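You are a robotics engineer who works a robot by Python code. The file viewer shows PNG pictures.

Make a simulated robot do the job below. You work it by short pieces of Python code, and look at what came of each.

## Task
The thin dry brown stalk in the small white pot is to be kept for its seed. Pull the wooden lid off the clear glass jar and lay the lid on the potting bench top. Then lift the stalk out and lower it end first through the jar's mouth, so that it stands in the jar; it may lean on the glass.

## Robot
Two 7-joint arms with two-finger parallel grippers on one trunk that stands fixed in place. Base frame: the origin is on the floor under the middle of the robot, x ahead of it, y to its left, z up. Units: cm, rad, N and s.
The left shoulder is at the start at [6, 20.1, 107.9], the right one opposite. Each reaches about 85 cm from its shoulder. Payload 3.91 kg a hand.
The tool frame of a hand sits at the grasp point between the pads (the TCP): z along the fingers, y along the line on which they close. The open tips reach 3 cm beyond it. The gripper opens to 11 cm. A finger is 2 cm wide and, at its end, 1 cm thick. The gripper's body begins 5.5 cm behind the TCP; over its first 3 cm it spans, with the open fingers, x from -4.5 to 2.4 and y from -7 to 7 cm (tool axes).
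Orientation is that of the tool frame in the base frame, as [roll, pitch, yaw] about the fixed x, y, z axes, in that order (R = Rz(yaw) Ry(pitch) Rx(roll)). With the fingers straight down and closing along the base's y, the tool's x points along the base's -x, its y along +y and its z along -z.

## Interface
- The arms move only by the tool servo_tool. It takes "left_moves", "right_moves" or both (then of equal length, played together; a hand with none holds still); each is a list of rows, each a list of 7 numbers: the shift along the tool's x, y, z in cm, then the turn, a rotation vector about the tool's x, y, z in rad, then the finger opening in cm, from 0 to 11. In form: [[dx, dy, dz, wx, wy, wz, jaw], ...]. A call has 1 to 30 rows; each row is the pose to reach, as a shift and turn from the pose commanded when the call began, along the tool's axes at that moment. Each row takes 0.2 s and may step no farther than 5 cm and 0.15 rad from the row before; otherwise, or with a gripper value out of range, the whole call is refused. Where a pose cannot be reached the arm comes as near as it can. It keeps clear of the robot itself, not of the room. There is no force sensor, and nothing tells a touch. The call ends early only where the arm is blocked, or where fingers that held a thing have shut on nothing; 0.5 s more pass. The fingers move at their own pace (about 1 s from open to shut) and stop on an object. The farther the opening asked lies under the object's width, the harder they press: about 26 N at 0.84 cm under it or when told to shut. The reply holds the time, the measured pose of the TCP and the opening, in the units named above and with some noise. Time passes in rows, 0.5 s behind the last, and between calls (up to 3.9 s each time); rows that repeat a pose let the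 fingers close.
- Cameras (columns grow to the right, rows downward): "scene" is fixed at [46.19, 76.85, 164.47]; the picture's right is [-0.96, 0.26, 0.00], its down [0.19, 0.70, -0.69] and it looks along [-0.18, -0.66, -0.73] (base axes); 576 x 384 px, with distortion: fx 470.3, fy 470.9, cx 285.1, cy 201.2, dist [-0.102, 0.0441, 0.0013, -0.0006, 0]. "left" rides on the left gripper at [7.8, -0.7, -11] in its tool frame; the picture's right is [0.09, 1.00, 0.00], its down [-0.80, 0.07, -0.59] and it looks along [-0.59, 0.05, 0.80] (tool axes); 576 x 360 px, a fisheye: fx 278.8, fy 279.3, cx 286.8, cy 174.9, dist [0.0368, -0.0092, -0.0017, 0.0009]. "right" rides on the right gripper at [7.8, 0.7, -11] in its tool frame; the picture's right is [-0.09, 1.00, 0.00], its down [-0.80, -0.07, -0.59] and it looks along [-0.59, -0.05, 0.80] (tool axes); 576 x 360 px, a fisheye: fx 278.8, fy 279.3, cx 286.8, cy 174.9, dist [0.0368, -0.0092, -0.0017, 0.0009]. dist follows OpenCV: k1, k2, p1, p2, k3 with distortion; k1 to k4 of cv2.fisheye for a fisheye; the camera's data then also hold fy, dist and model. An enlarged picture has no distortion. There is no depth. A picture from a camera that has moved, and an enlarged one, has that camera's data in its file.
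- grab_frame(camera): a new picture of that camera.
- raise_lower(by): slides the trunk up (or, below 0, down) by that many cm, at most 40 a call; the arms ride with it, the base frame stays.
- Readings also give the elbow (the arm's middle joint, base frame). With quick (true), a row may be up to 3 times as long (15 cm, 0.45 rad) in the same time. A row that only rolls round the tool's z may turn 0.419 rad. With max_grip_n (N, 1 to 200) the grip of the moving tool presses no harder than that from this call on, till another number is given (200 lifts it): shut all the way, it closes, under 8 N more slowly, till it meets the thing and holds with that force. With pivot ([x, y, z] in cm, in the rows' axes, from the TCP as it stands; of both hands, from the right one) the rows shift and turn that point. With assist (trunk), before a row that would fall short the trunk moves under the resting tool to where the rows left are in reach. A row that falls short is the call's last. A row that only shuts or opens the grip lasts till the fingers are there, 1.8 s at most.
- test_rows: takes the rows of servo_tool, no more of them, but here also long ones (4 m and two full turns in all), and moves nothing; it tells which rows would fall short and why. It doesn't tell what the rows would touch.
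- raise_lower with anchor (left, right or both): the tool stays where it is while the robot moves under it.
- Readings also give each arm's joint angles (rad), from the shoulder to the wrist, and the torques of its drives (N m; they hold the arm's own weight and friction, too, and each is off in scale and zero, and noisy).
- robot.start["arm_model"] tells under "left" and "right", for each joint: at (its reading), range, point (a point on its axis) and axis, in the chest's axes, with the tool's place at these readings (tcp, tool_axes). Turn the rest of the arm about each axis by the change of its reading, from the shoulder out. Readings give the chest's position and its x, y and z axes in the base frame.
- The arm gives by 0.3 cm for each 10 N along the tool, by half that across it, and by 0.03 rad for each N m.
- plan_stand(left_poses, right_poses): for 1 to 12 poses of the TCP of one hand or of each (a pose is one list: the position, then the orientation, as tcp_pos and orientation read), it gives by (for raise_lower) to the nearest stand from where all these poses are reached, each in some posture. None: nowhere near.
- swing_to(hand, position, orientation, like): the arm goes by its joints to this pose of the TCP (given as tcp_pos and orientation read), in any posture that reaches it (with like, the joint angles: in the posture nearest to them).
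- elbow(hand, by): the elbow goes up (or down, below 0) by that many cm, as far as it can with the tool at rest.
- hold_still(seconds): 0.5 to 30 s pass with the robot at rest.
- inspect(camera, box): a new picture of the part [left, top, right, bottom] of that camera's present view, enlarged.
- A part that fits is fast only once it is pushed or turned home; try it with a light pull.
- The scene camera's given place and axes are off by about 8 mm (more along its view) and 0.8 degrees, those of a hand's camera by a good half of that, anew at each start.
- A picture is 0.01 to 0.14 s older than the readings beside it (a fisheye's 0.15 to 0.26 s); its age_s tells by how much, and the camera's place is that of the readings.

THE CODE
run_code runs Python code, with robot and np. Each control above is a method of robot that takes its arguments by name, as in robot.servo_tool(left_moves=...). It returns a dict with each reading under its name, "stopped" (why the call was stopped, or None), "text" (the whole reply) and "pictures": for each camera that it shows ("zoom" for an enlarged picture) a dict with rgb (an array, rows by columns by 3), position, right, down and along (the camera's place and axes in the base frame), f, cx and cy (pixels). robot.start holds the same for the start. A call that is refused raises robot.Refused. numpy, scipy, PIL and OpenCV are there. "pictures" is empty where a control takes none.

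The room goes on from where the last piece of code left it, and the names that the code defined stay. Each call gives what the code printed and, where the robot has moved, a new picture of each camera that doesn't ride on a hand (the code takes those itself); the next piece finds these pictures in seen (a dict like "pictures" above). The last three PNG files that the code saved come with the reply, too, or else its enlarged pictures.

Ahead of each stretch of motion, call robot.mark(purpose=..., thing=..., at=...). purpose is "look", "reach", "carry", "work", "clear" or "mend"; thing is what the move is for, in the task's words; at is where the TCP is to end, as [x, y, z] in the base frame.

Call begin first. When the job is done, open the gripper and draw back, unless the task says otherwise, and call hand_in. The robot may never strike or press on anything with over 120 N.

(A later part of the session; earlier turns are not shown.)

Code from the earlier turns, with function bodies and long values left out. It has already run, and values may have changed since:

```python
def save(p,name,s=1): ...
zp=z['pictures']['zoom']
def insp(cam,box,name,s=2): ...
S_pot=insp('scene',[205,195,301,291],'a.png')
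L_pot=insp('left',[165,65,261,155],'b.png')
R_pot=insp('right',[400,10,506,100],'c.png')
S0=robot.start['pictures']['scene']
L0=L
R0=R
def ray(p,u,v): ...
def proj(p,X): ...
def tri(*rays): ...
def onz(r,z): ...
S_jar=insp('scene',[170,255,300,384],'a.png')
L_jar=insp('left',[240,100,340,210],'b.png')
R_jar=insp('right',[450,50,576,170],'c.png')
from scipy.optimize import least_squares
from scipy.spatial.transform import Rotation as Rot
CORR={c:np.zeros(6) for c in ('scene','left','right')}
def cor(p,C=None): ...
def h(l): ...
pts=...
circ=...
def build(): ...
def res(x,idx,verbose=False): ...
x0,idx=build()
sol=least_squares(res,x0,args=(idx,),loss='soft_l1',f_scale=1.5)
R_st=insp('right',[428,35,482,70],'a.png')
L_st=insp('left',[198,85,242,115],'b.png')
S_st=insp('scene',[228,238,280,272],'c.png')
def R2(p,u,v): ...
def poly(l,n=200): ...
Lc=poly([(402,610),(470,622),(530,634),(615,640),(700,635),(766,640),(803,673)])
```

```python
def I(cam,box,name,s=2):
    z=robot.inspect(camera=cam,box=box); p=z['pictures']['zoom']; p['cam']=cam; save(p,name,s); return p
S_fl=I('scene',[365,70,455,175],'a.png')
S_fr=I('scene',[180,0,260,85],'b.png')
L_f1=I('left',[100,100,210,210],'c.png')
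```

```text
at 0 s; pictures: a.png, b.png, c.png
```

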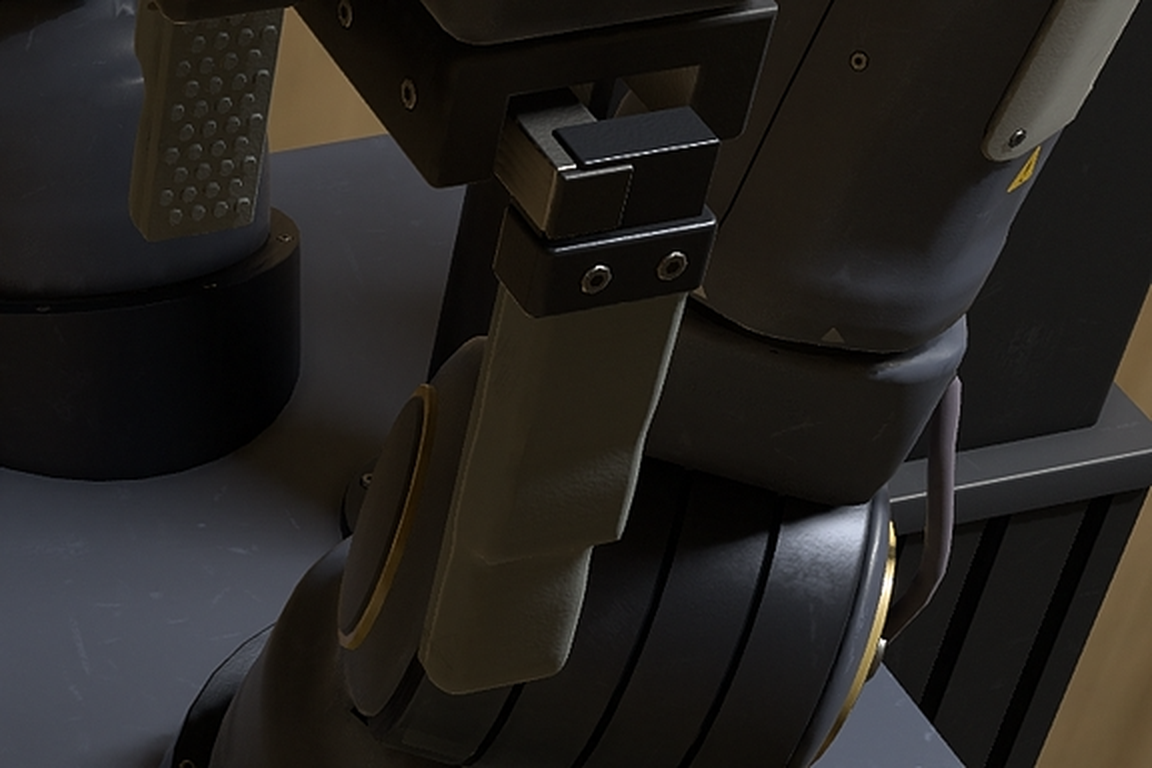

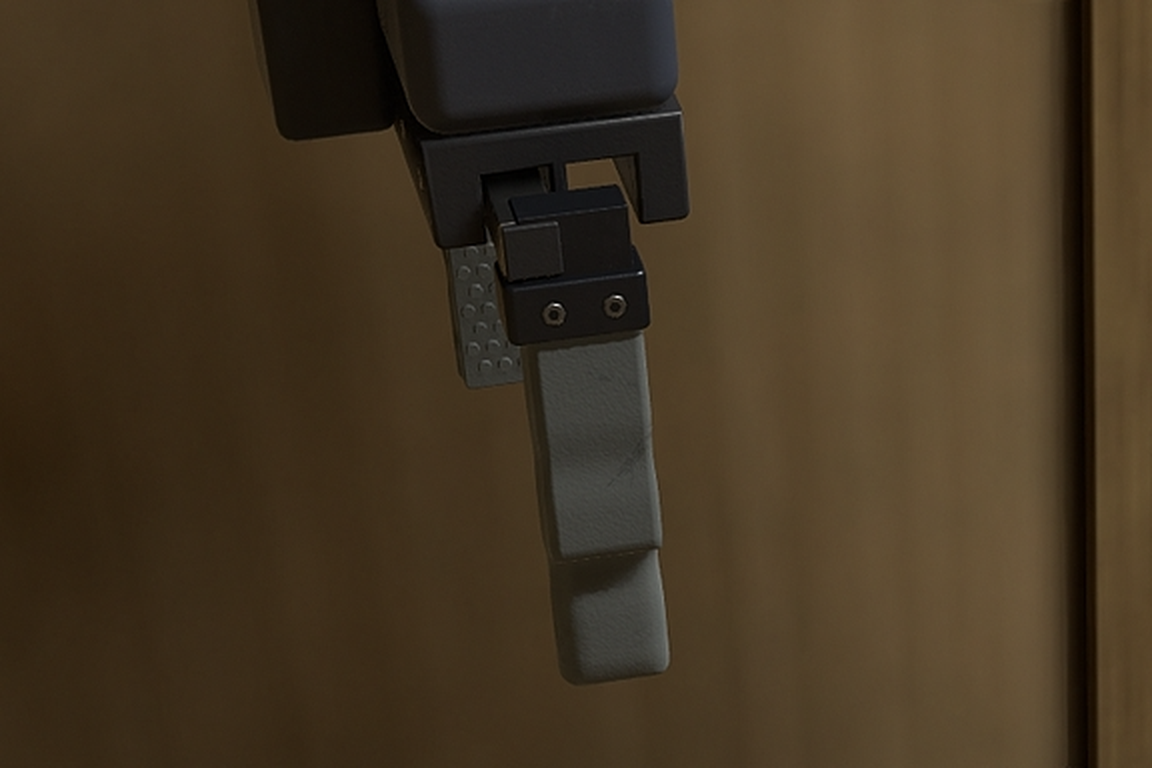

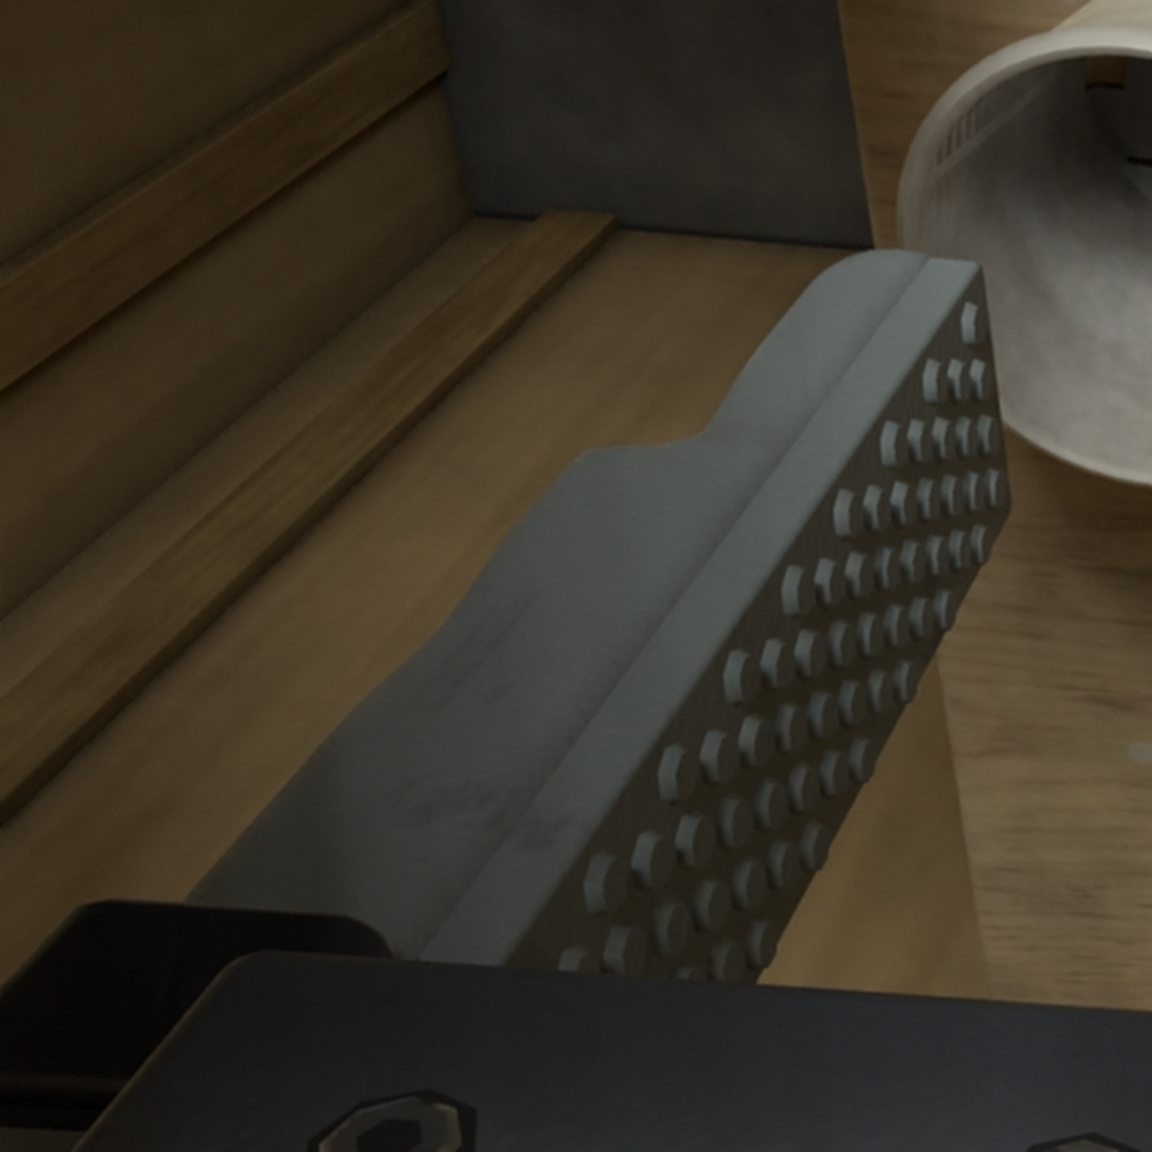

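```python
L_f2=I('left',[360,110,470,220],'a.png')
st=robot.start
def pose(r,hand='left'): return np.array(r[hand+'_tcp_pos'],float),Rot.from_euler('xyz',r[hand+'_orientation'])
P0,Q0=pose(st)
def toolray(p,u,v,P,Q,c=True):
    o,d=ray(cor(p) if c else p,u/2-.25,v/2-.25); return Q.inv().apply(o-P),Q.inv().apply(d)
for c in (False,True):
  for uv in [(979,263),(1011,503)]:
    o,d=toolray(L_f1,*uv,P0,Q0,c); print(uv,o+d*(-5.5-o[1])/d[1])
for uv in [(979,263),(927,257),(830,270),(705,433),(585,452),(440,635),(330,740),(190,900),(508,963)]:
    o,d=toolray(L_f1,*uv,P0,Q0); print(uv,o+d*(1-o[0])/d[0])
print(proj(cor(S_fl),P0+Q0.apply([[-1,-5.5,3],[1,-5.5,3],[-1,5.5,3],[1,5.5,3]]))*2)
print(proj(S_fl,P0+Q0.apply([[-1,-5.5,3],[1,-5.5,3],[-1,5.5,3],[1,5.5,3]]))*2)
PR,QR=pose(st,'right')
print(proj(cor(S_fr),PR+QR.apply([[-1,-5.5,3],[1,-5.5,3],[-1,5.5,3],[1,5.5,3]]))*2)
print(proj(S_fr,PR+QR.apply([[-1,-5.5,3],[1,-5.5,3],[-1,5.5,3],[1,5.5,3]]))*2)
print('terracotta',onz(R2(L0,820,250),87.5),onz(R2(L0,830,300),100),'front edge',onz(R2(L0,700,52),87.5))
def down(yaw,tilt=0): # yaw about base z from default; tilt about tool y
    return Rot.from_euler('z',yaw,degrees=True)*Rot.from_euler('xyz',[np.pi,0,np.pi])*Rot.from_euler('y',tilt,degrees=True)
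def PO(p,q): return list(map(float,p))+list(map(float,q.as_euler('xyz')))
print(robot.plan_stand(left_poses=[PO([44.85,40.05,112],down(90)),PO([44.85,40.05,107.2],down(90)),PO([36,54,91],down(90)),PO([36.6,27.4,98.3],down(117)),PO([36.6,27.4,117],down(117)),PO([44.85,40.05,99],down(117))])['text'])
```

```text
(979, 263) [ 1.131 -5.5    3.24 ]
(1011, 503) [-0.723 -5.5    3.248]
(979, 263) [ 0.736 -5.5    3.908]
(1011, 503) [-1.217 -5.5    3.944]
(979, 263) [ 1.    -5.312  3.35 ]
(927, 257) [ 1.    -5.663  3.373]
(830, 270) [ 1.    -6.195  3.049]
(705, 433) [ 1.    -6.149  0.787]
(585, 452) [ 1.    -6.692  0.464]
(440, 635) [ 1.    -6.61  -1.418]
(330, 740) [ 1.    -6.684 -2.324]
(190, 900) [ 1.    -6.675 -3.484]
(508, 963) [ 1.    -5.25  -3.735]
[[143.776 230.104]
 [252.268 211.949]
 [407.131 643.865]
 [529.121 620.171]]
[[125.597 297.822]
 [231.544 280.08 ]
 [376.198 704.212]
 [495.2   681.216]]
[[461.085 366.477]
 [554.973 353.943]
 [550.998 639.51 ]
 [653.042 624.561]]
[[479.251 445.467]
 [571.179 433.117]
 [565.427 715.196]
 [665.28  700.522]]
terracotta [40.621 67.83  87.5  ] [ 40.289  63.687 100.   ] front edge [21.202 49.328 87.5  ]
by: 0.0
at 0 s; pictures: scene, a.png
```

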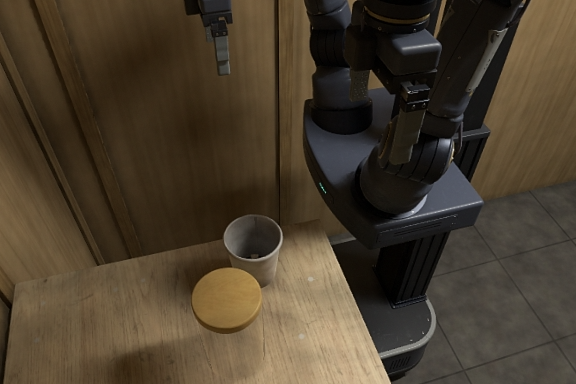

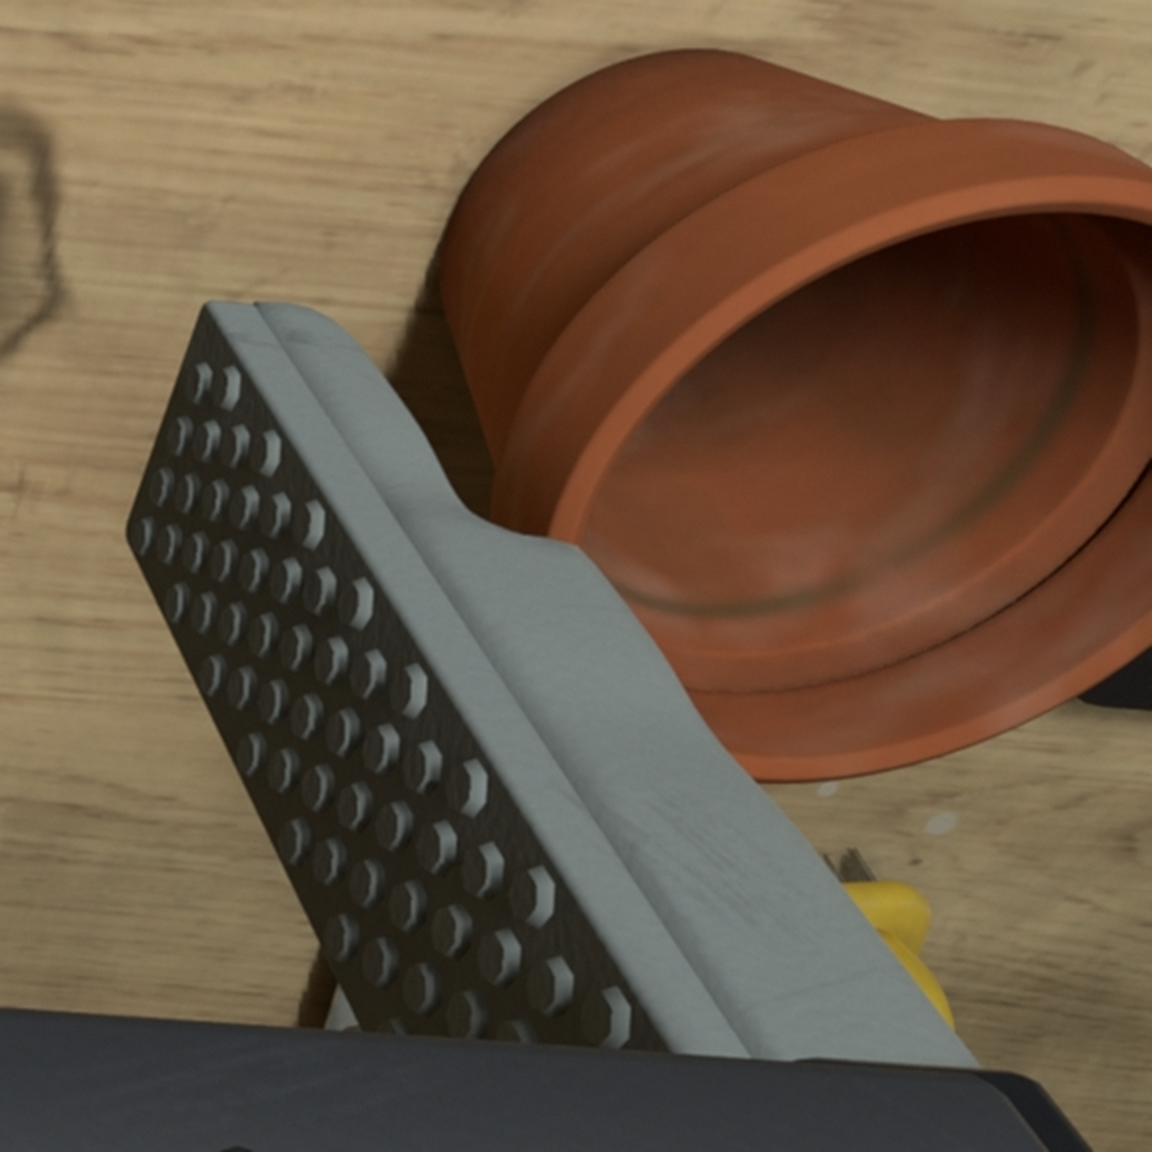

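```python
fing=[(L_f1,P0,Q0,11,1,-1,979,263,.04),(L_f1,P0,Q0,11,-1,-1,1011,503,.04),(L_f2,P0,Q0,11,1,1,207,303,.04),(L_f2,P0,Q0,11,-1,1,126,533,.04),
      (S_fl,P0,Q0,11,-1,-1,147,241,.08),(S_fl,P0,Q0,11,1,-1,252,222,.08),(S_fr,PR,QR,11,-1,-1,470,388,.1),
      (R0,PR,QR,11,1,-1,400,268,.08),(R0,PR,QR,11,-1,-1,413,320,.08),(R0,PR,QR,11,1,1,766,239,.08),(R0,PR,QR,11,-1,1,759,291,.08)]
def res2(x,idx,verbose=False):
    r=list(res(x[:-3],idx,verbose)); w,e,zt=x[-3:]; C={c:x[idx[c]] for c in CORR}
    r+=[(w-1)/.05,(e-.03)/.06,(zt-3)/.08]
    for p,P,Q,g,sx,sy,u,v,s in fing:
        X=P+Q.apply([sx*w,sy*(g/2+e),zt]); q=cor(p,C); d=(X-q['position'])@q['along']
        rr=(proj(q,X)[0]-[u/2-.25,v/2-.25])/q['f']*d/s; r+=list(rr)
        if verbose: print(p['cam'],sx,sy,np.round(rr,1),end='; ')
    return np.array(r)
def BA():
    global sol,idx
    x0,idx=build(); sol=least_squares(res2,np.r_[x0,1,.03,3],args=(idx,),loss='soft_l1',f_scale=2)
    res2(sol.x,idx,True); print('\n',sol.x[-3:])
    for c in CORR: CORR[c]=sol.x[idx[c]].copy(); print(c,CORR[c])
BA()
print('kink',tri(R2(R_st,897,449),R2(L_st,766,640)))

CMD={'left':[P0.copy(),Q0,11.0]}
def rows_from(traj,hand='left'):
    P,Q,_=CMD[hand]
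    return [list(map(float,np.r_[Q.inv().apply(p-P),(Q.inv()*q).as_rotvec(),g])) for p,q,g in traj]
def ease(t): return t*t*(3-2*t)
def bez(ctrl,t):
    c=[np.array(k,float) for k in ctrl]
    while len(c)>1: c=[a*(1-t)+b*t for a,b in zip(c,c[1:])]
    return c[0]
def path(ctrl,q1,g1,n,hand='left',rw=(0,1),gw=(0,1)):
    P,Q,g0=CMD[hand]; rv=(Q.inv()*q1).as_rotvec(); out=[]
    for i in range(1,n+1):
        t=i/n; w=lambda a:ease(float(np.clip((t-a[0])/(a[1]-a[0]),0,1)))
        out.append((bez([P]+list(ctrl),ease(t)),Q*Rot.from_rotvec(rv*w(rw)),g0+(g1-g0)*w(gw)))
    return out
def test(traj): print(robot.test_rows(left_moves=rows_from(traj))['text'])
def go(traj,**k):
    global last
    last=robot.servo_tool(left_moves=rows_from(traj),**k); print(last['text'])
    if last['stopped'] is None: CMD['left']=[np.array(traj[-1][0]),traj[-1][1],traj[-1][2]]
    else: print('STOPPED',last['stopped'])
    return last
T=path([[42,39.7,126],[44.85,40.05,111.5]],down(90),11,18)
test(T)
```

```text
w1 [28.318 29.083 87.672] [ 0.5 -0.1  0.   0.3 -0.3 -0.4  0.7 -0.1  0.2  0.3]
w2 [35.698 20.663 87.672] [ 0.2  0.2 -0.2 -0.2]
w3 [33.431 39.937 87.672] [ 0.7 -0.3  0.1 -0.1 -0.1  0.9 -0.  -0. ]
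k [44.775 48.52  87.672] [ 0.3  0.4 -0.2 -0.4]
lidtop [ 45.062  39.868 105.517   4.975] [ 1.1 -0.2 -1.8  0.5 -1.   0.8  0.4 -0.   0.3  0.1  0.4  0.  -1.5  0.4
 -0.5]
lidbot [ 45.044  39.923 104.305   4.997] [ 0.  -0.4  0.1  0.6  0.4  0.3  0.3  0.1  0.3 -0.4 -1.   0.8 -0.1 -0.5]
potrim [38.02  24.829 98.742  5.203] [-0.1  0.   0.4  0.8  0.3  0.2 -0.7 -0.3 -0.1 -0.4  0.6 -0.1 -0.7  0.1]
potrimin [38.076 24.869 98.983  4.872] [-0.1 -0.5  0.6  0.1  0.4 -0.3  0.1  0.5 -0.3 -0.5  0.1 -0.1  0.2 -0.3]
jarbase [45.134 39.856 87.882  4.938] [ 0.2  0.1 -0.3 -0.1 -0.6  0.8 -0.3 -0.2  0.3]
potbase [38.15  24.876 87.841  3.774] [ 0.2  0.   0.4  0.1 -0.  -0.4  0.1 -0.1 -0.8 -0.6  1.2]
left 1 -1 [-0.  -0.2]; left -1 -1 [-0.3  0.7]; left 1 1 [-0.1 -0.3]; left -1 1 [ 0.1 -0.2]; scene -1 -1 [ 0.4 -0. ]; scene 1 -1 [-0.2  0.3]; scene -1 -1 [0.2 0. ]; right 1 -1 [-0.3 -0.2]; right -1 -1 [ 0.3 -0.3]; right 1 1 [-0.4  0.3]; right -1 1 [0.2 1.3]; 
 [0.948 0.029 3.031]
scene [-0.416  0.33   1.232 -0.006  0.003  0.007]
left [-0.132  0.192 -0.111 -0.004  0.007 -0.005]
right [-0.334  0.379 -0.797  0.003  0.001 -0.002]
kink (array([36.16 , 28.301, 97.028]), [0.01, 0.01])
every row is in reach
at 0 s; pictures: scene
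```

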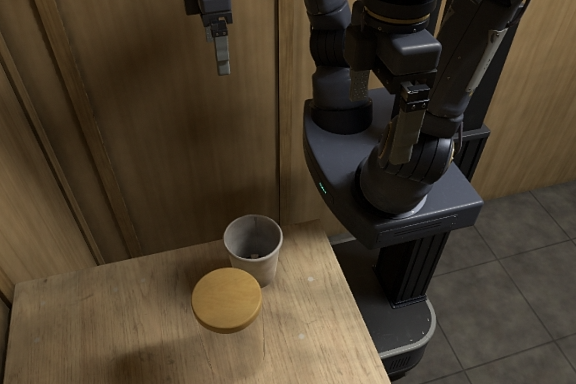

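```python
seq=[([45.05,39.9,111],down(90),11),([45.05,39.9,107.4],down(90),11),([45.05,39.9,112],down(90),11),([34,53,111],down(90),11),([34,53,91.5],down(90),11),([34,53,115],down(90),11),([36.8,27.2,112],down(117),2),([36.8,27.2,98.3],down(117),2),([36.8,27.2,117],down(117),2),([45,39.9,117],down(117,-10),2),([45,39.9,99],down(117,-10),2)]
test([(np.array(p),q,g) for p,q,g in seq])
robot.mark(purpose='reach',thing='wooden lid',at=[45.05,39.9,107.5])
go(path([[43,39.6,127],[45.05,39.9,111]],down(90),11,17))
def G(cam,name=None):
    p=robot.grab_frame(camera=cam)['pictures'][cam]; p['cam']=cam
    if name: save(p,name,2)
    return p
L1=G('left','a.png'); S1=I('scene',[165,235,295,350],'b.png'); L1z=I('left',[180,20,400,215],'c.png'); P1,Q1=pose(last)
```

```text
every row is in reach
t: 4.6
left_tcp_pos: [45.08, 39.97, 111.14]
left_orientation: [3.14, -0.005, -1.571]
left_grip_width: 10.99
left_joint angles: [0.888, 0.374, 0.878, 1.401, -0.634, 1.494, 1.573]
left_joint torques: [-3.35, -13.1, 3.77, -5.05, 0.05, 0.07, 0.01]
left_elbow: [13.67, 39.69, 134.34]
right_tcp_pos: [37.73, 0.57, 123.55]
right_orientation: [-3.141, -0.001, -3.142]
right_grip_width: 11.0
right_joint angles: [-0.658, 0.428, 0.197, 1.276, -0.312, 1.71, 0.848]
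right_joint torques: [-3.3, -10.26, 1.91, -6.09, 0.03, -0.03, 0.09]
right_elbow: [17.14, -22.78, 139.62]
left joints allow a turn about the tool's z of: [4.887, -1.571]
trunk travel left (down, up): [-52.3, 6.7]
chest position: [0.17, 0.13, 107.77]
chest axes: [[1.0, 0.0, -0.0016], [0.0, 1.0, -0.0009], [0.0016, 0.0009, 1.0]]
at 5 s; pictures: scene, a.png, b.png, c.png
```

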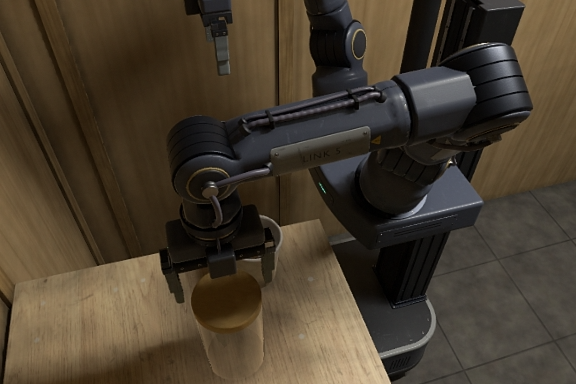

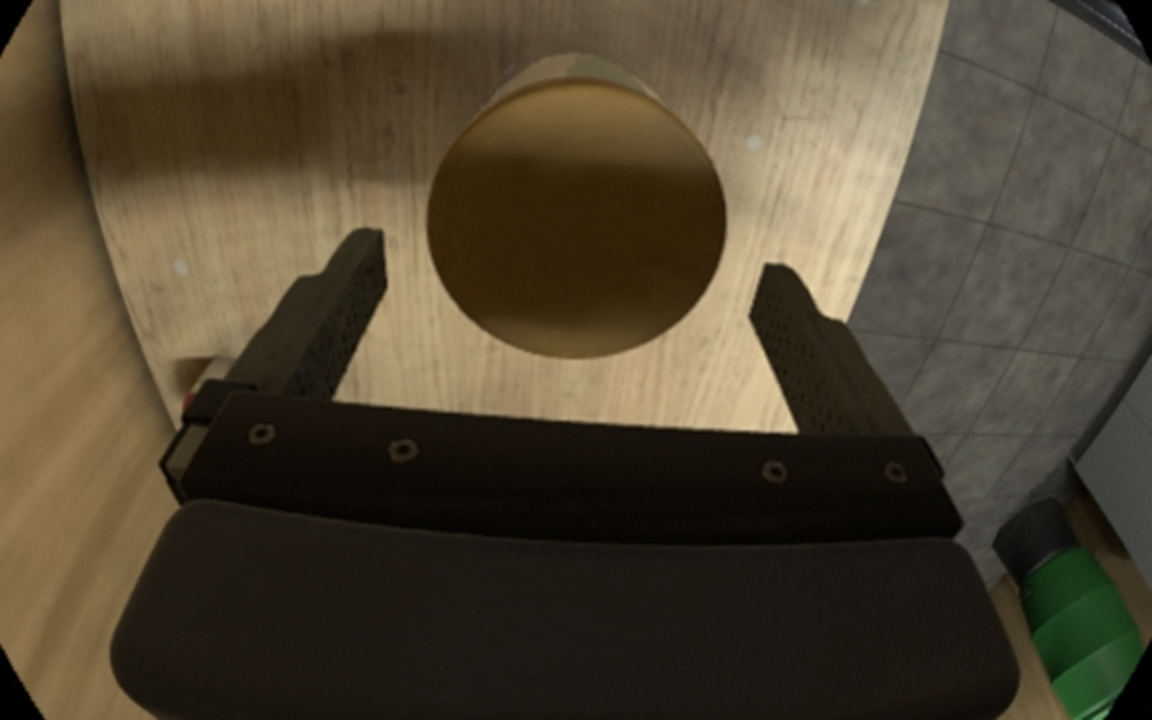

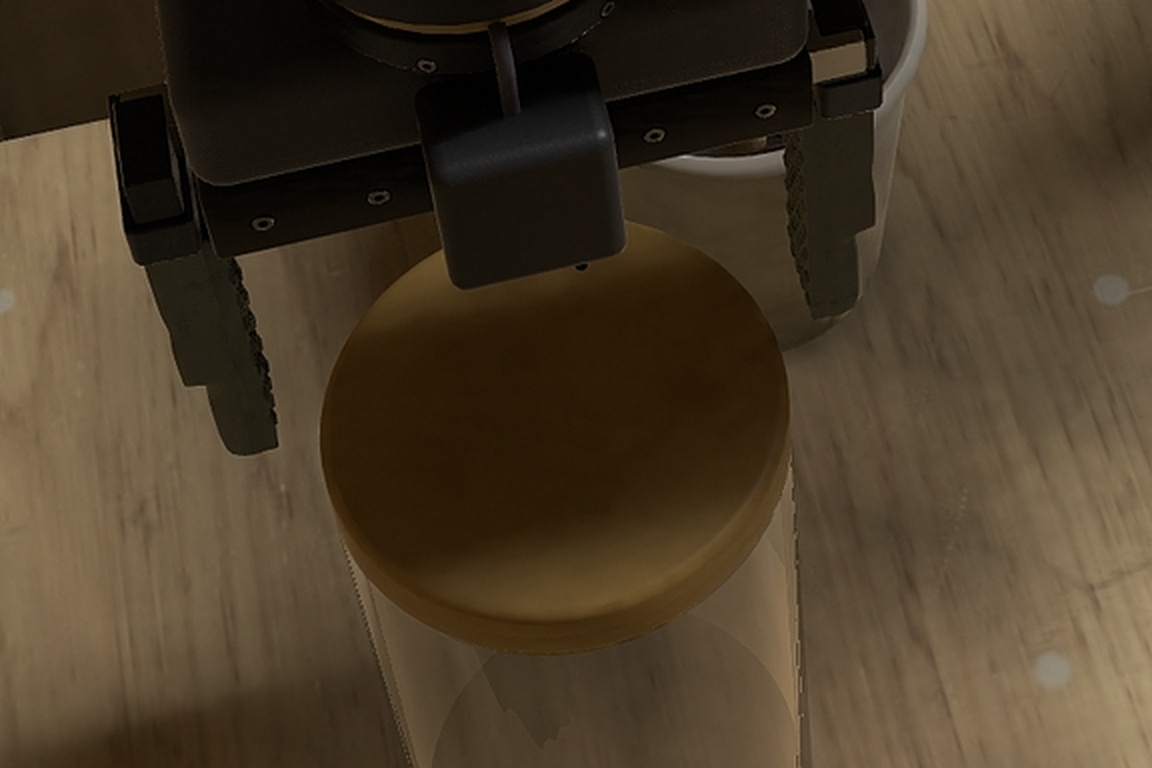

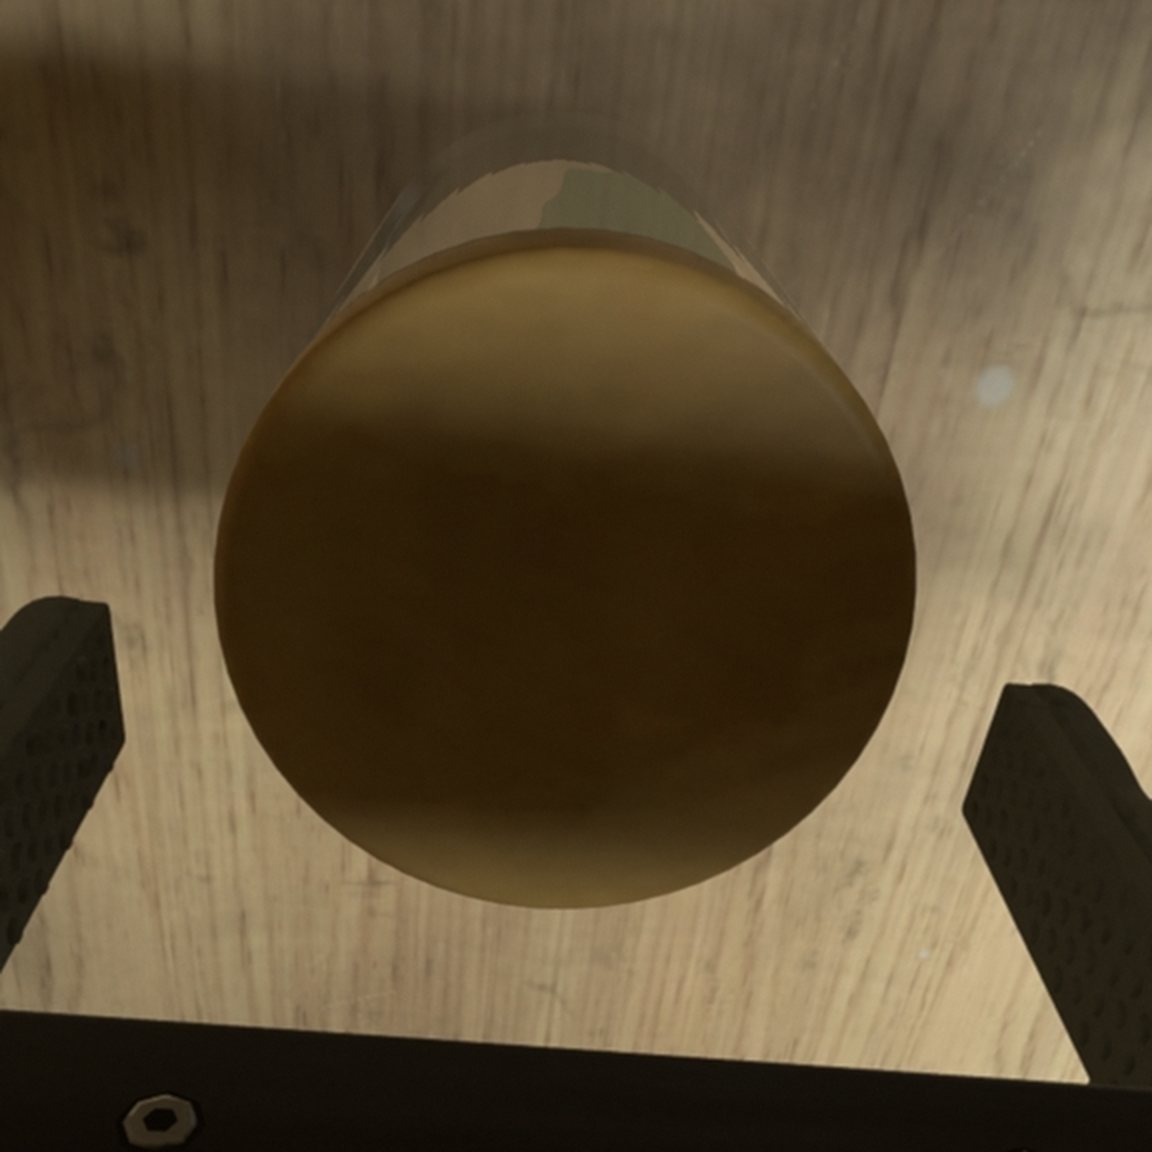

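```python
pts['w3'].append((L1z,995,386)); pts['w4']=[(L1,181,267),(R_jar,230,1063)]
circ['lidtop'].append((L1z,[(560,909),(400,868),(290,785),(230,670),(720,868),(840,775),(905,650)]))
circ['lidbot'].append((L1z,[(570,228),(440,252),(700,257)]))
fing+=[(S1,P1,Q1,11,-1,-1,277,447,.07),(S1,P1,Q1,11,-1,1,812,319,.07)]
BA()
R1=I('right',[500,50,576,160],'a.png')
```

```text
w1 [28.221 29.123 87.749] [ 0.5 -0.1  0.   0.3 -0.3 -0.6  0.7 -0.1  0.2  0.3]
w2 [35.609 20.71  87.749] [-0.1 -0.   0.1  0. ]
w3 [33.32  39.981 87.749] [ 0.8 -0.4  0.2 -0.3  0.   0.9  0.1 -0.3 -0.6 -0.5]
k [44.661 48.55  87.749] [ 0.1  0.8 -0.2 -0.5]
w4 [75.514 52.266 87.749] [ 0.8  0.2 -0.4  0.9]
lidtop [ 44.983  39.935 105.542   4.973] [ 0.9 -0.3 -1.8  0.3 -1.2  0.5  0.3  0.  -0.  -0.1  0.4  0.2 -1.3  0.6
 -0.1  0.6 -0.2  0.1 -0.3 -0.4 -0.1  0.3]
lidbot [ 44.986  39.959 104.392   5.048] [ 0.3 -0.4 -0.1  0.8  0.4  0.3  0.2 -0.1  0.3 -0.4 -1.1  0.8 -0.1 -0.7
  0.4  0.2  0.3]
potrim [37.951 24.88  98.772  5.203] [-0.1 -0.   0.3  0.9  0.3  0.2 -0.7 -0.3 -0.1 -0.4  0.7 -0.1 -0.7  0.1]
potrimin [38.017 24.913 98.974  4.857] [-0.1 -0.4  0.7  0.1  0.5 -0.4 -0.   0.4 -0.3 -0.6  0.1 -0.1  0.2 -0.1]
jarbase [45.029 39.915 87.951  4.947] [ 0.3  0.2 -0.3 -0.  -0.6  0.7 -0.3 -0.2  0.3]
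potbase [38.076 24.926 87.902  3.783] [ 0.2  0.1  0.4 -0.  -0.1 -0.4 -0.  -0.1 -0.7 -0.4  1.1]
left 1 -1 [-0.1 -0.4]; left -1 -1 [-0.5  0.4]; left 1 1 [0.2 0. ]; left -1 1 [ 0.3 -0. ]; scene -1 -1 [ 0.4 -0.2]; scene 1 -1 [-0.3  0.1]; scene -1 -1 [ 0.4 -0.1]; right 1 -1 [-0.3 -0. ]; right -1 -1 [ 0.3 -0.2]; right 1 1 [-0.5  0.4]; right -1 1 [0.1 1.3]; scene -1 -1 [1.  0.3]; scene -1 1 [-0.7  1. ]; 
 [0.945 0.041 3.032]
scene [-0.474  0.49   1.212 -0.004  0.004  0.004]
left [-0.165  0.221 -0.119 -0.002  0.009 -0.006]
right [-0.345  0.411 -0.841  0.005  0.001 -0.002]
at 5 s; pictures: a.png
```

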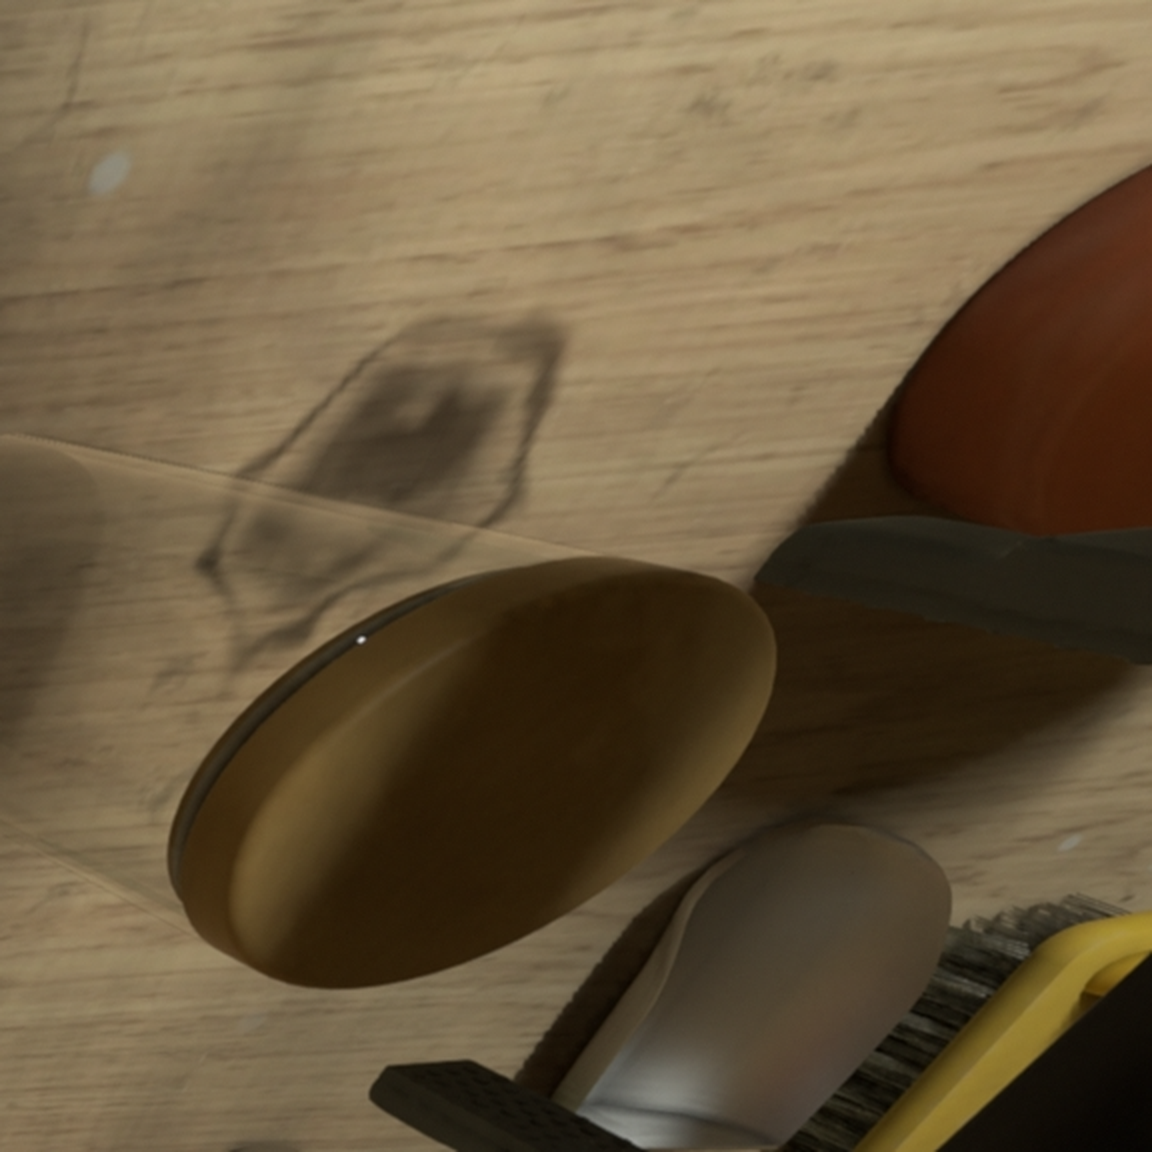

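```python
go(path([[44.95,39.88,107.42]],down(90),11,5))
P2,Q2=pose(last)
S2=I('scene',[175,265,280,345],'a.png'); L2z=I('left',[170,30,410,220],'b.png'); R2z=I('right',[510,70,576,160],'c.png')
```

```text
t: 6.1
left_tcp_pos: [44.87, 39.91, 107.55]
left_orientation: [3.14, -0.005, -1.571]
left_grip_width: 10.99
left_joint angles: [0.904, 0.394, 0.848, 1.484, -0.649, 1.393, 1.59]
left_joint torques: [-3.11, -13.71, 3.68, -4.75, 0.08, -0.04, 0.05]
left_elbow: [14.18, 40.43, 133.77]
right_tcp_pos: [37.82, 0.68, 123.51]
right_orientation: [-3.141, -0.001, -3.142]
right_grip_width: 11.0
right_joint angles: [-0.658, 0.428, 0.197, 1.276, -0.312, 1.71, 0.848]
right_joint torques: [-3.58, -10.05, 1.7, -6.24, 0.01, -0.02, 0.11]
right_elbow: [17.14, -22.78, 139.62]
left joints allow a turn about the tool's z of: [4.887, -1.571]
trunk travel left (down, up): [-52.3, 6.7]
chest position: [0.17, 0.14, 107.77]
chest axes: [[1.0, 0.0, -0.0016], [0.0, 1.0, -0.001], [0.0016, 0.001, 1.0]]
at 6 s; pictures: scene, a.png, b.png, c.png
```

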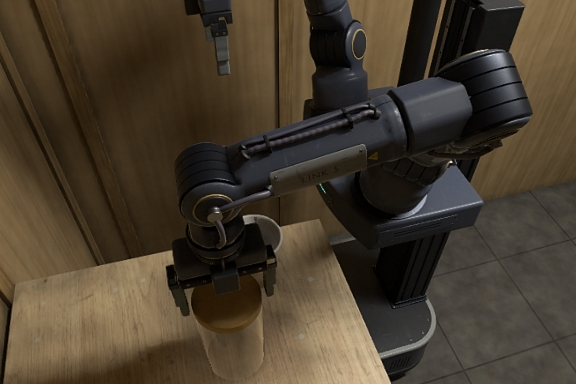

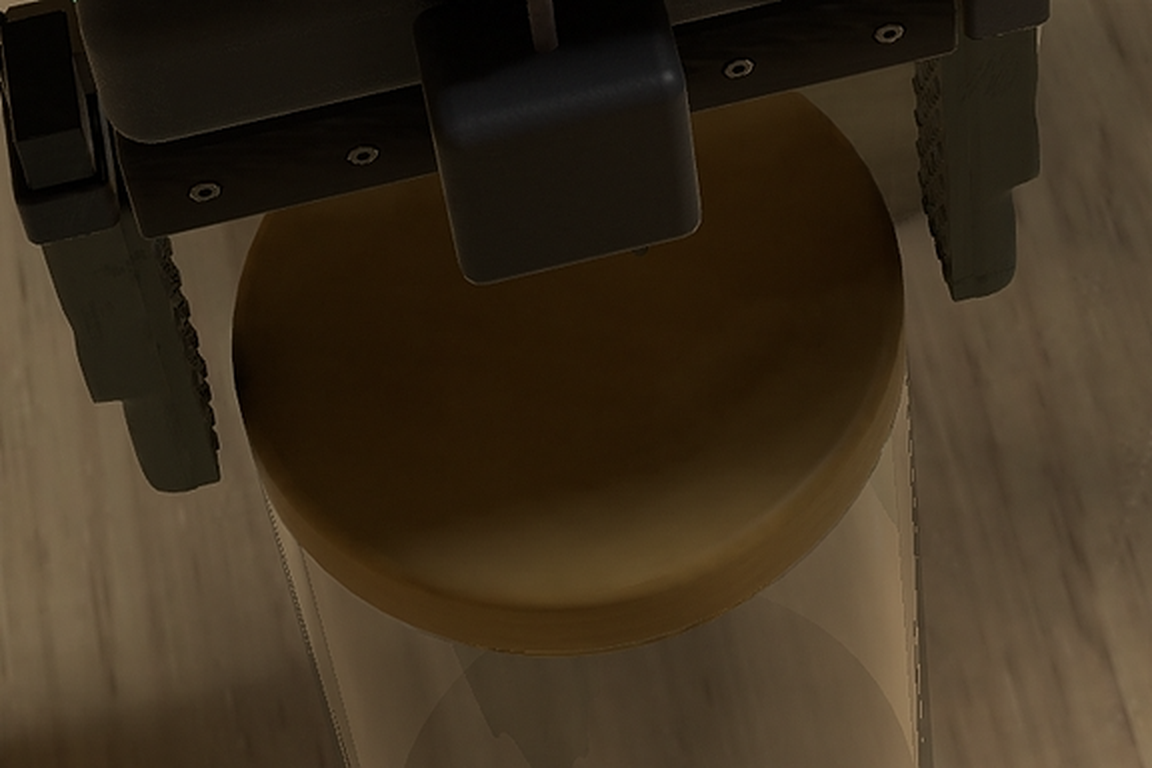

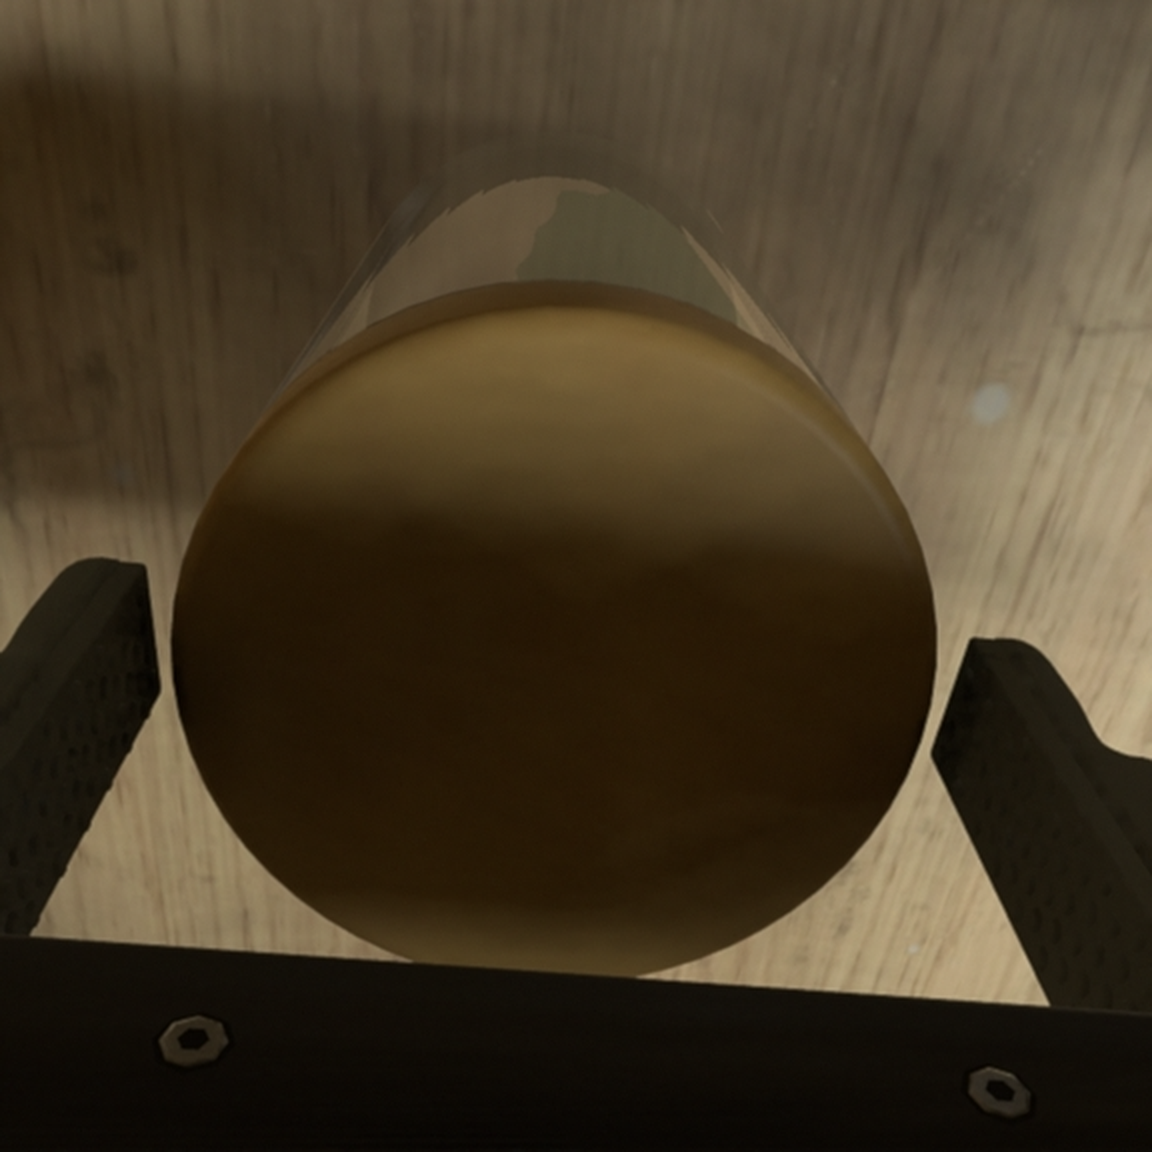

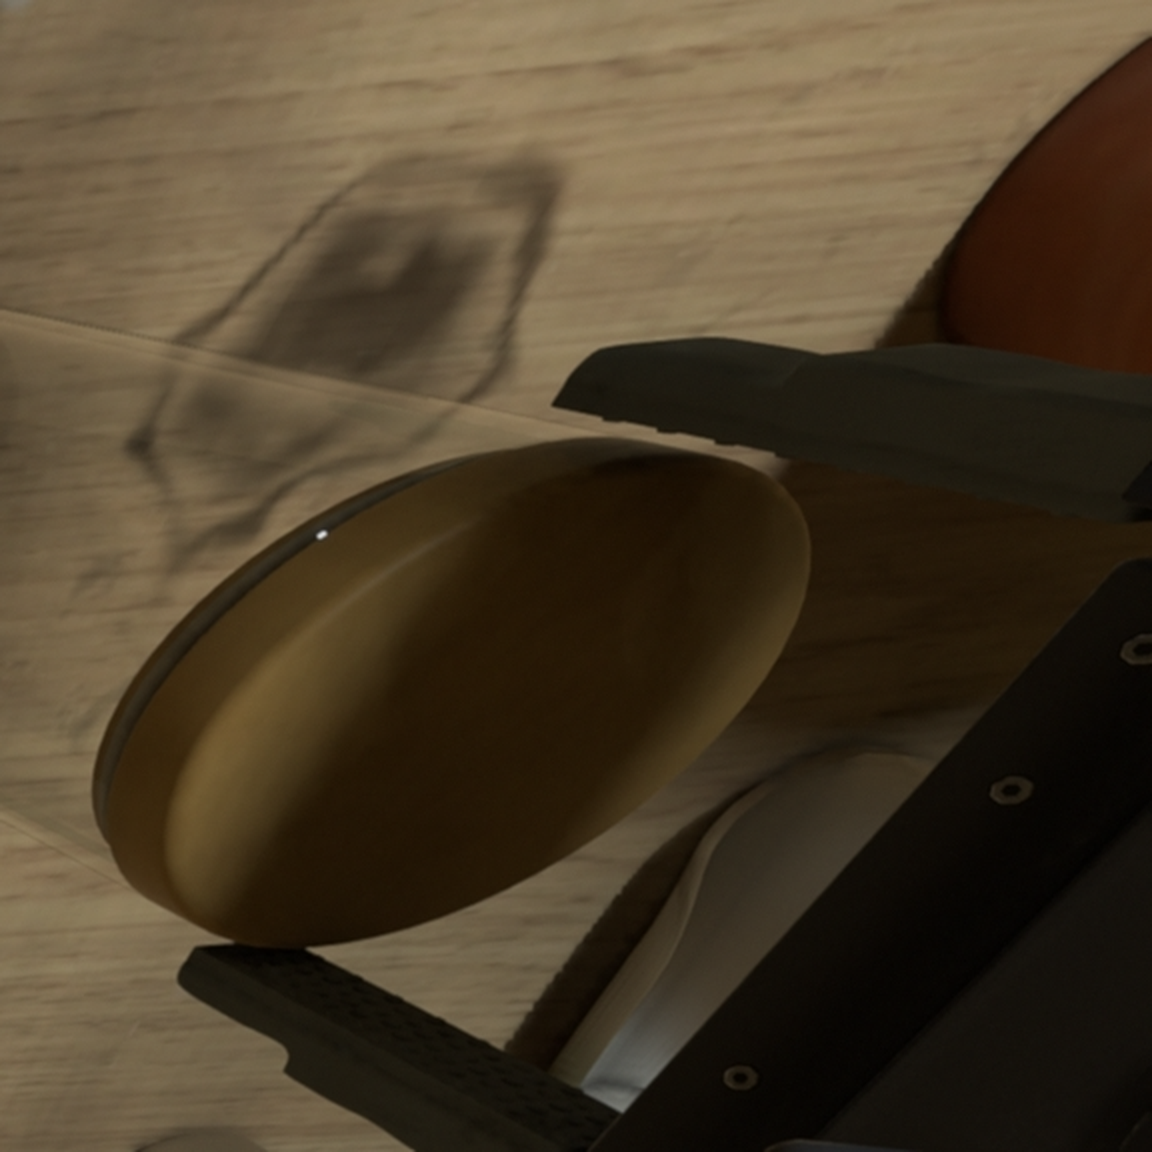

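```python
pts['w3'].append((L2z,991,402))
circ['lidtop'].append((L2z,[(400,959),(280,893),(195,770),(700,961),(830,890),(910,770)]))
circ['lidbot'].append((L2z,[(560,280),(420,303),(700,309)]))
fing+=[(S2,P2,Q2,11,-1,-1,219,481,.07),(S2,P2,Q2,11,-1,1,955,301,.07),(R2z,P2,Q2,11,1,1,552,404,.1),(R2z,P2,Q2,11,1,-1,195,947,.1),(R1,P1,Q1,11,1,1,755,579,.1),(R1,P1,Q1,11,1,-1,386,1067,.1),(R1,P1,Q1,11,-1,-1,470,1060,.1)]
BA()
```

```text
w1 [28.233 29.137 87.909] [ 0.5 -0.1  0.   0.3 -0.3 -0.5  0.7 -0.2  0.2  0.3]
w2 [35.602 20.726 87.909] [-0.2 -0.   0.2  0. ]
w3 [33.331 39.974 87.909] [ 0.7 -0.5  0.1 -0.5 -0.   1.  -0.  -0.4 -0.1 -0.2 -0.6 -0.1]
k [44.674 48.536 87.909] [ 0.1  1.  -0.2 -0.6]
w4 [75.466 52.206 87.909] [ 0.5  0.2 -0.4  0.5]
lidtop [ 44.961  39.932 105.688   4.941] [ 0.5 -0.7 -1.9  0.  -1.2  0.6  0.4  0.3  0.1 -0.   0.3  0.1 -1.1  0.9
  0.4  0.1 -0.4  0.2  0.  -1.  -0.6  0.  -0.5  0.  -1.   0.3  1.6  0.6]
lidbot [ 44.975  39.962 104.523   5.061] [ 0.4 -0.3 -0.2  1.   0.5  0.4  0.3 -0.1  0.3 -0.5 -1.3  0.7 -0.1 -1.
  0.7  0.5  0.4 -0.  -0.4  0.1]
potrim [37.952 24.903 98.894  5.187] [-0.1 -0.1  0.3  0.9  0.3  0.2 -0.6 -0.3 -0.1 -0.4  0.7 -0.1 -0.7  0.2]
potrimin [38.016 24.93  99.067  4.851] [-0.1 -0.4  0.6  0.1  0.5 -0.3 -0.   0.4 -0.4 -0.4  0.1 -0.1  0.3 -0.2]
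jarbase [45.011 39.917 88.107  4.939] [ 0.3  0.2 -0.3 -0.1 -0.7  0.6 -0.3 -0.1  0.4]
potbase [38.076 24.944 88.056  3.788] [ 0.2  0.1  0.4 -0.  -0.1 -0.4 -0.  -0.1 -0.6 -0.4  1. ]
left 1 -1 [ 0.  -0.3]; left -1 -1 [-0.4  0.1]; left 1 1 [0.5 0. ]; left -1 1 [ 0.7 -0.4]; scene -1 -1 [ 0.5 -0.4]; scene 1 -1 [-0.3  0. ]; scene -1 -1 [0.5 0.2]; right 1 -1 [-0.3  0. ]; right -1 -1 [ 0.2 -0.4]; right 1 1 [-0.5  0.2]; right -1 1 [0.2 0.9]; scene -1 -1 [0.3 0.7]; scene -1 1 [-0.4  1.3]; scene -1 -1 [1.  0.1]; scene -1 1 [-0.2  0.8]; right 1 1 [-0.4  0.9]; right 1 -1 [ 0.3 -0.1]; right 1 1 [-0.2  1.3]; right 1 -1 [0.6 0.7]; right -1 -1 [0.3 0.9]; 
 [0.941 0.07  3.034]
scene [-0.472  0.564  1.263 -0.003  0.004  0.004]
left [-0.177  0.214 -0.188 -0.003  0.009 -0.006]
right [-0.352  0.437 -0.905  0.006  0.001 -0.   ]
at 6 s; pictures: none, as the robot has not moved
```

```python
robot.mark(purpose='reach',thing='wooden lid',at=[45.0,39.92,107.65])
pg=np.array([45.0,39.9,107.53])
go([(pg,down(90),10.5),(pg,down(90),9.0)])
robot.mark(purpose='work',thing='wooden lid',at=[45.0,39.92,108.7])
go(path([pg+[0,0,1.0]],down(90),9.0,5))
S3=I('scene',[170,255,300,384],'a.png'); R3z=I('right',[450,50,576,170],'c.png')
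```

```text
t: 6.7
left_tcp_pos: [45.02, 39.94, 107.76]
left_orientation: [3.138, -0.007, -1.571]
left_grip_width: 9.89
left_joint angles: [0.901, 0.398, 0.846, 1.475, -0.649, 1.398, 1.588]
left_joint torques: [-2.89, -13.33, 3.62, -5.05, -0.07, 0.04, -0.02]
left_elbow: [14.26, 40.32, 133.77]
right_tcp_pos: [37.82, 0.66, 123.51]
right_orientation: [-3.141, -0.001, -3.142]
right_grip_width: 11.0
right_joint angles: [-0.658, 0.428, 0.197, 1.276, -0.312, 1.71, 0.848]
right_joint torques: [-3.54, -9.79, 2.18, -6.03, -0.02, 0.01, 0.09]
right_elbow: [17.14, -22.78, 139.62]
left joints allow a turn about the tool's z of: [4.887, -1.571]
trunk travel left (down, up): [-52.3, 6.7]
chest position: [0.17, 0.13, 107.77]
chest axes: [[1.0, 0.0, -0.0016], [0.0, 1.0, -0.0009], [0.0016, 0.0009, 1.0]]
t: 7.9
left_tcp_pos: [44.93, 40.09, 108.53]
left_orientation: [3.14, -0.007, -1.571]
left_grip_width: 9.89
left_joint angles: [0.897, 0.386, 0.848, 1.461, -0.639, 1.419, 1.58]
left_joint torques: [-3.7, -13.63, 3.86, -5.11, 0.06, 0.12, 0.02]
left_elbow: [13.99, 40.11, 133.85]
right_tcp_pos: [37.82, 0.67, 123.5]
right_orientation: [-3.141, -0.001, -3.142]
right_grip_width: 11.0
right_joint angles: [-0.658, 0.428, 0.197, 1.276, -0.312, 1.71, 0.848]
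right_joint torques: [-3.87, -9.33, 1.74, -6.4, -0.02, 0.01, 0.05]
right_elbow: [17.14, -22.78, 139.62]
left joints allow a turn about the tool's z of: [4.887, -1.571]
trunk travel left (down, up): [-52.3, 6.7]
chest position: [0.18, 0.14, 107.78]
chest axes: [[1.0, 0.0, -0.0016], [0.0, 1.0, -0.001], [0.0016, 0.001, 1.0]]
at 8 s; pictures: scene, a.png, c.png
```

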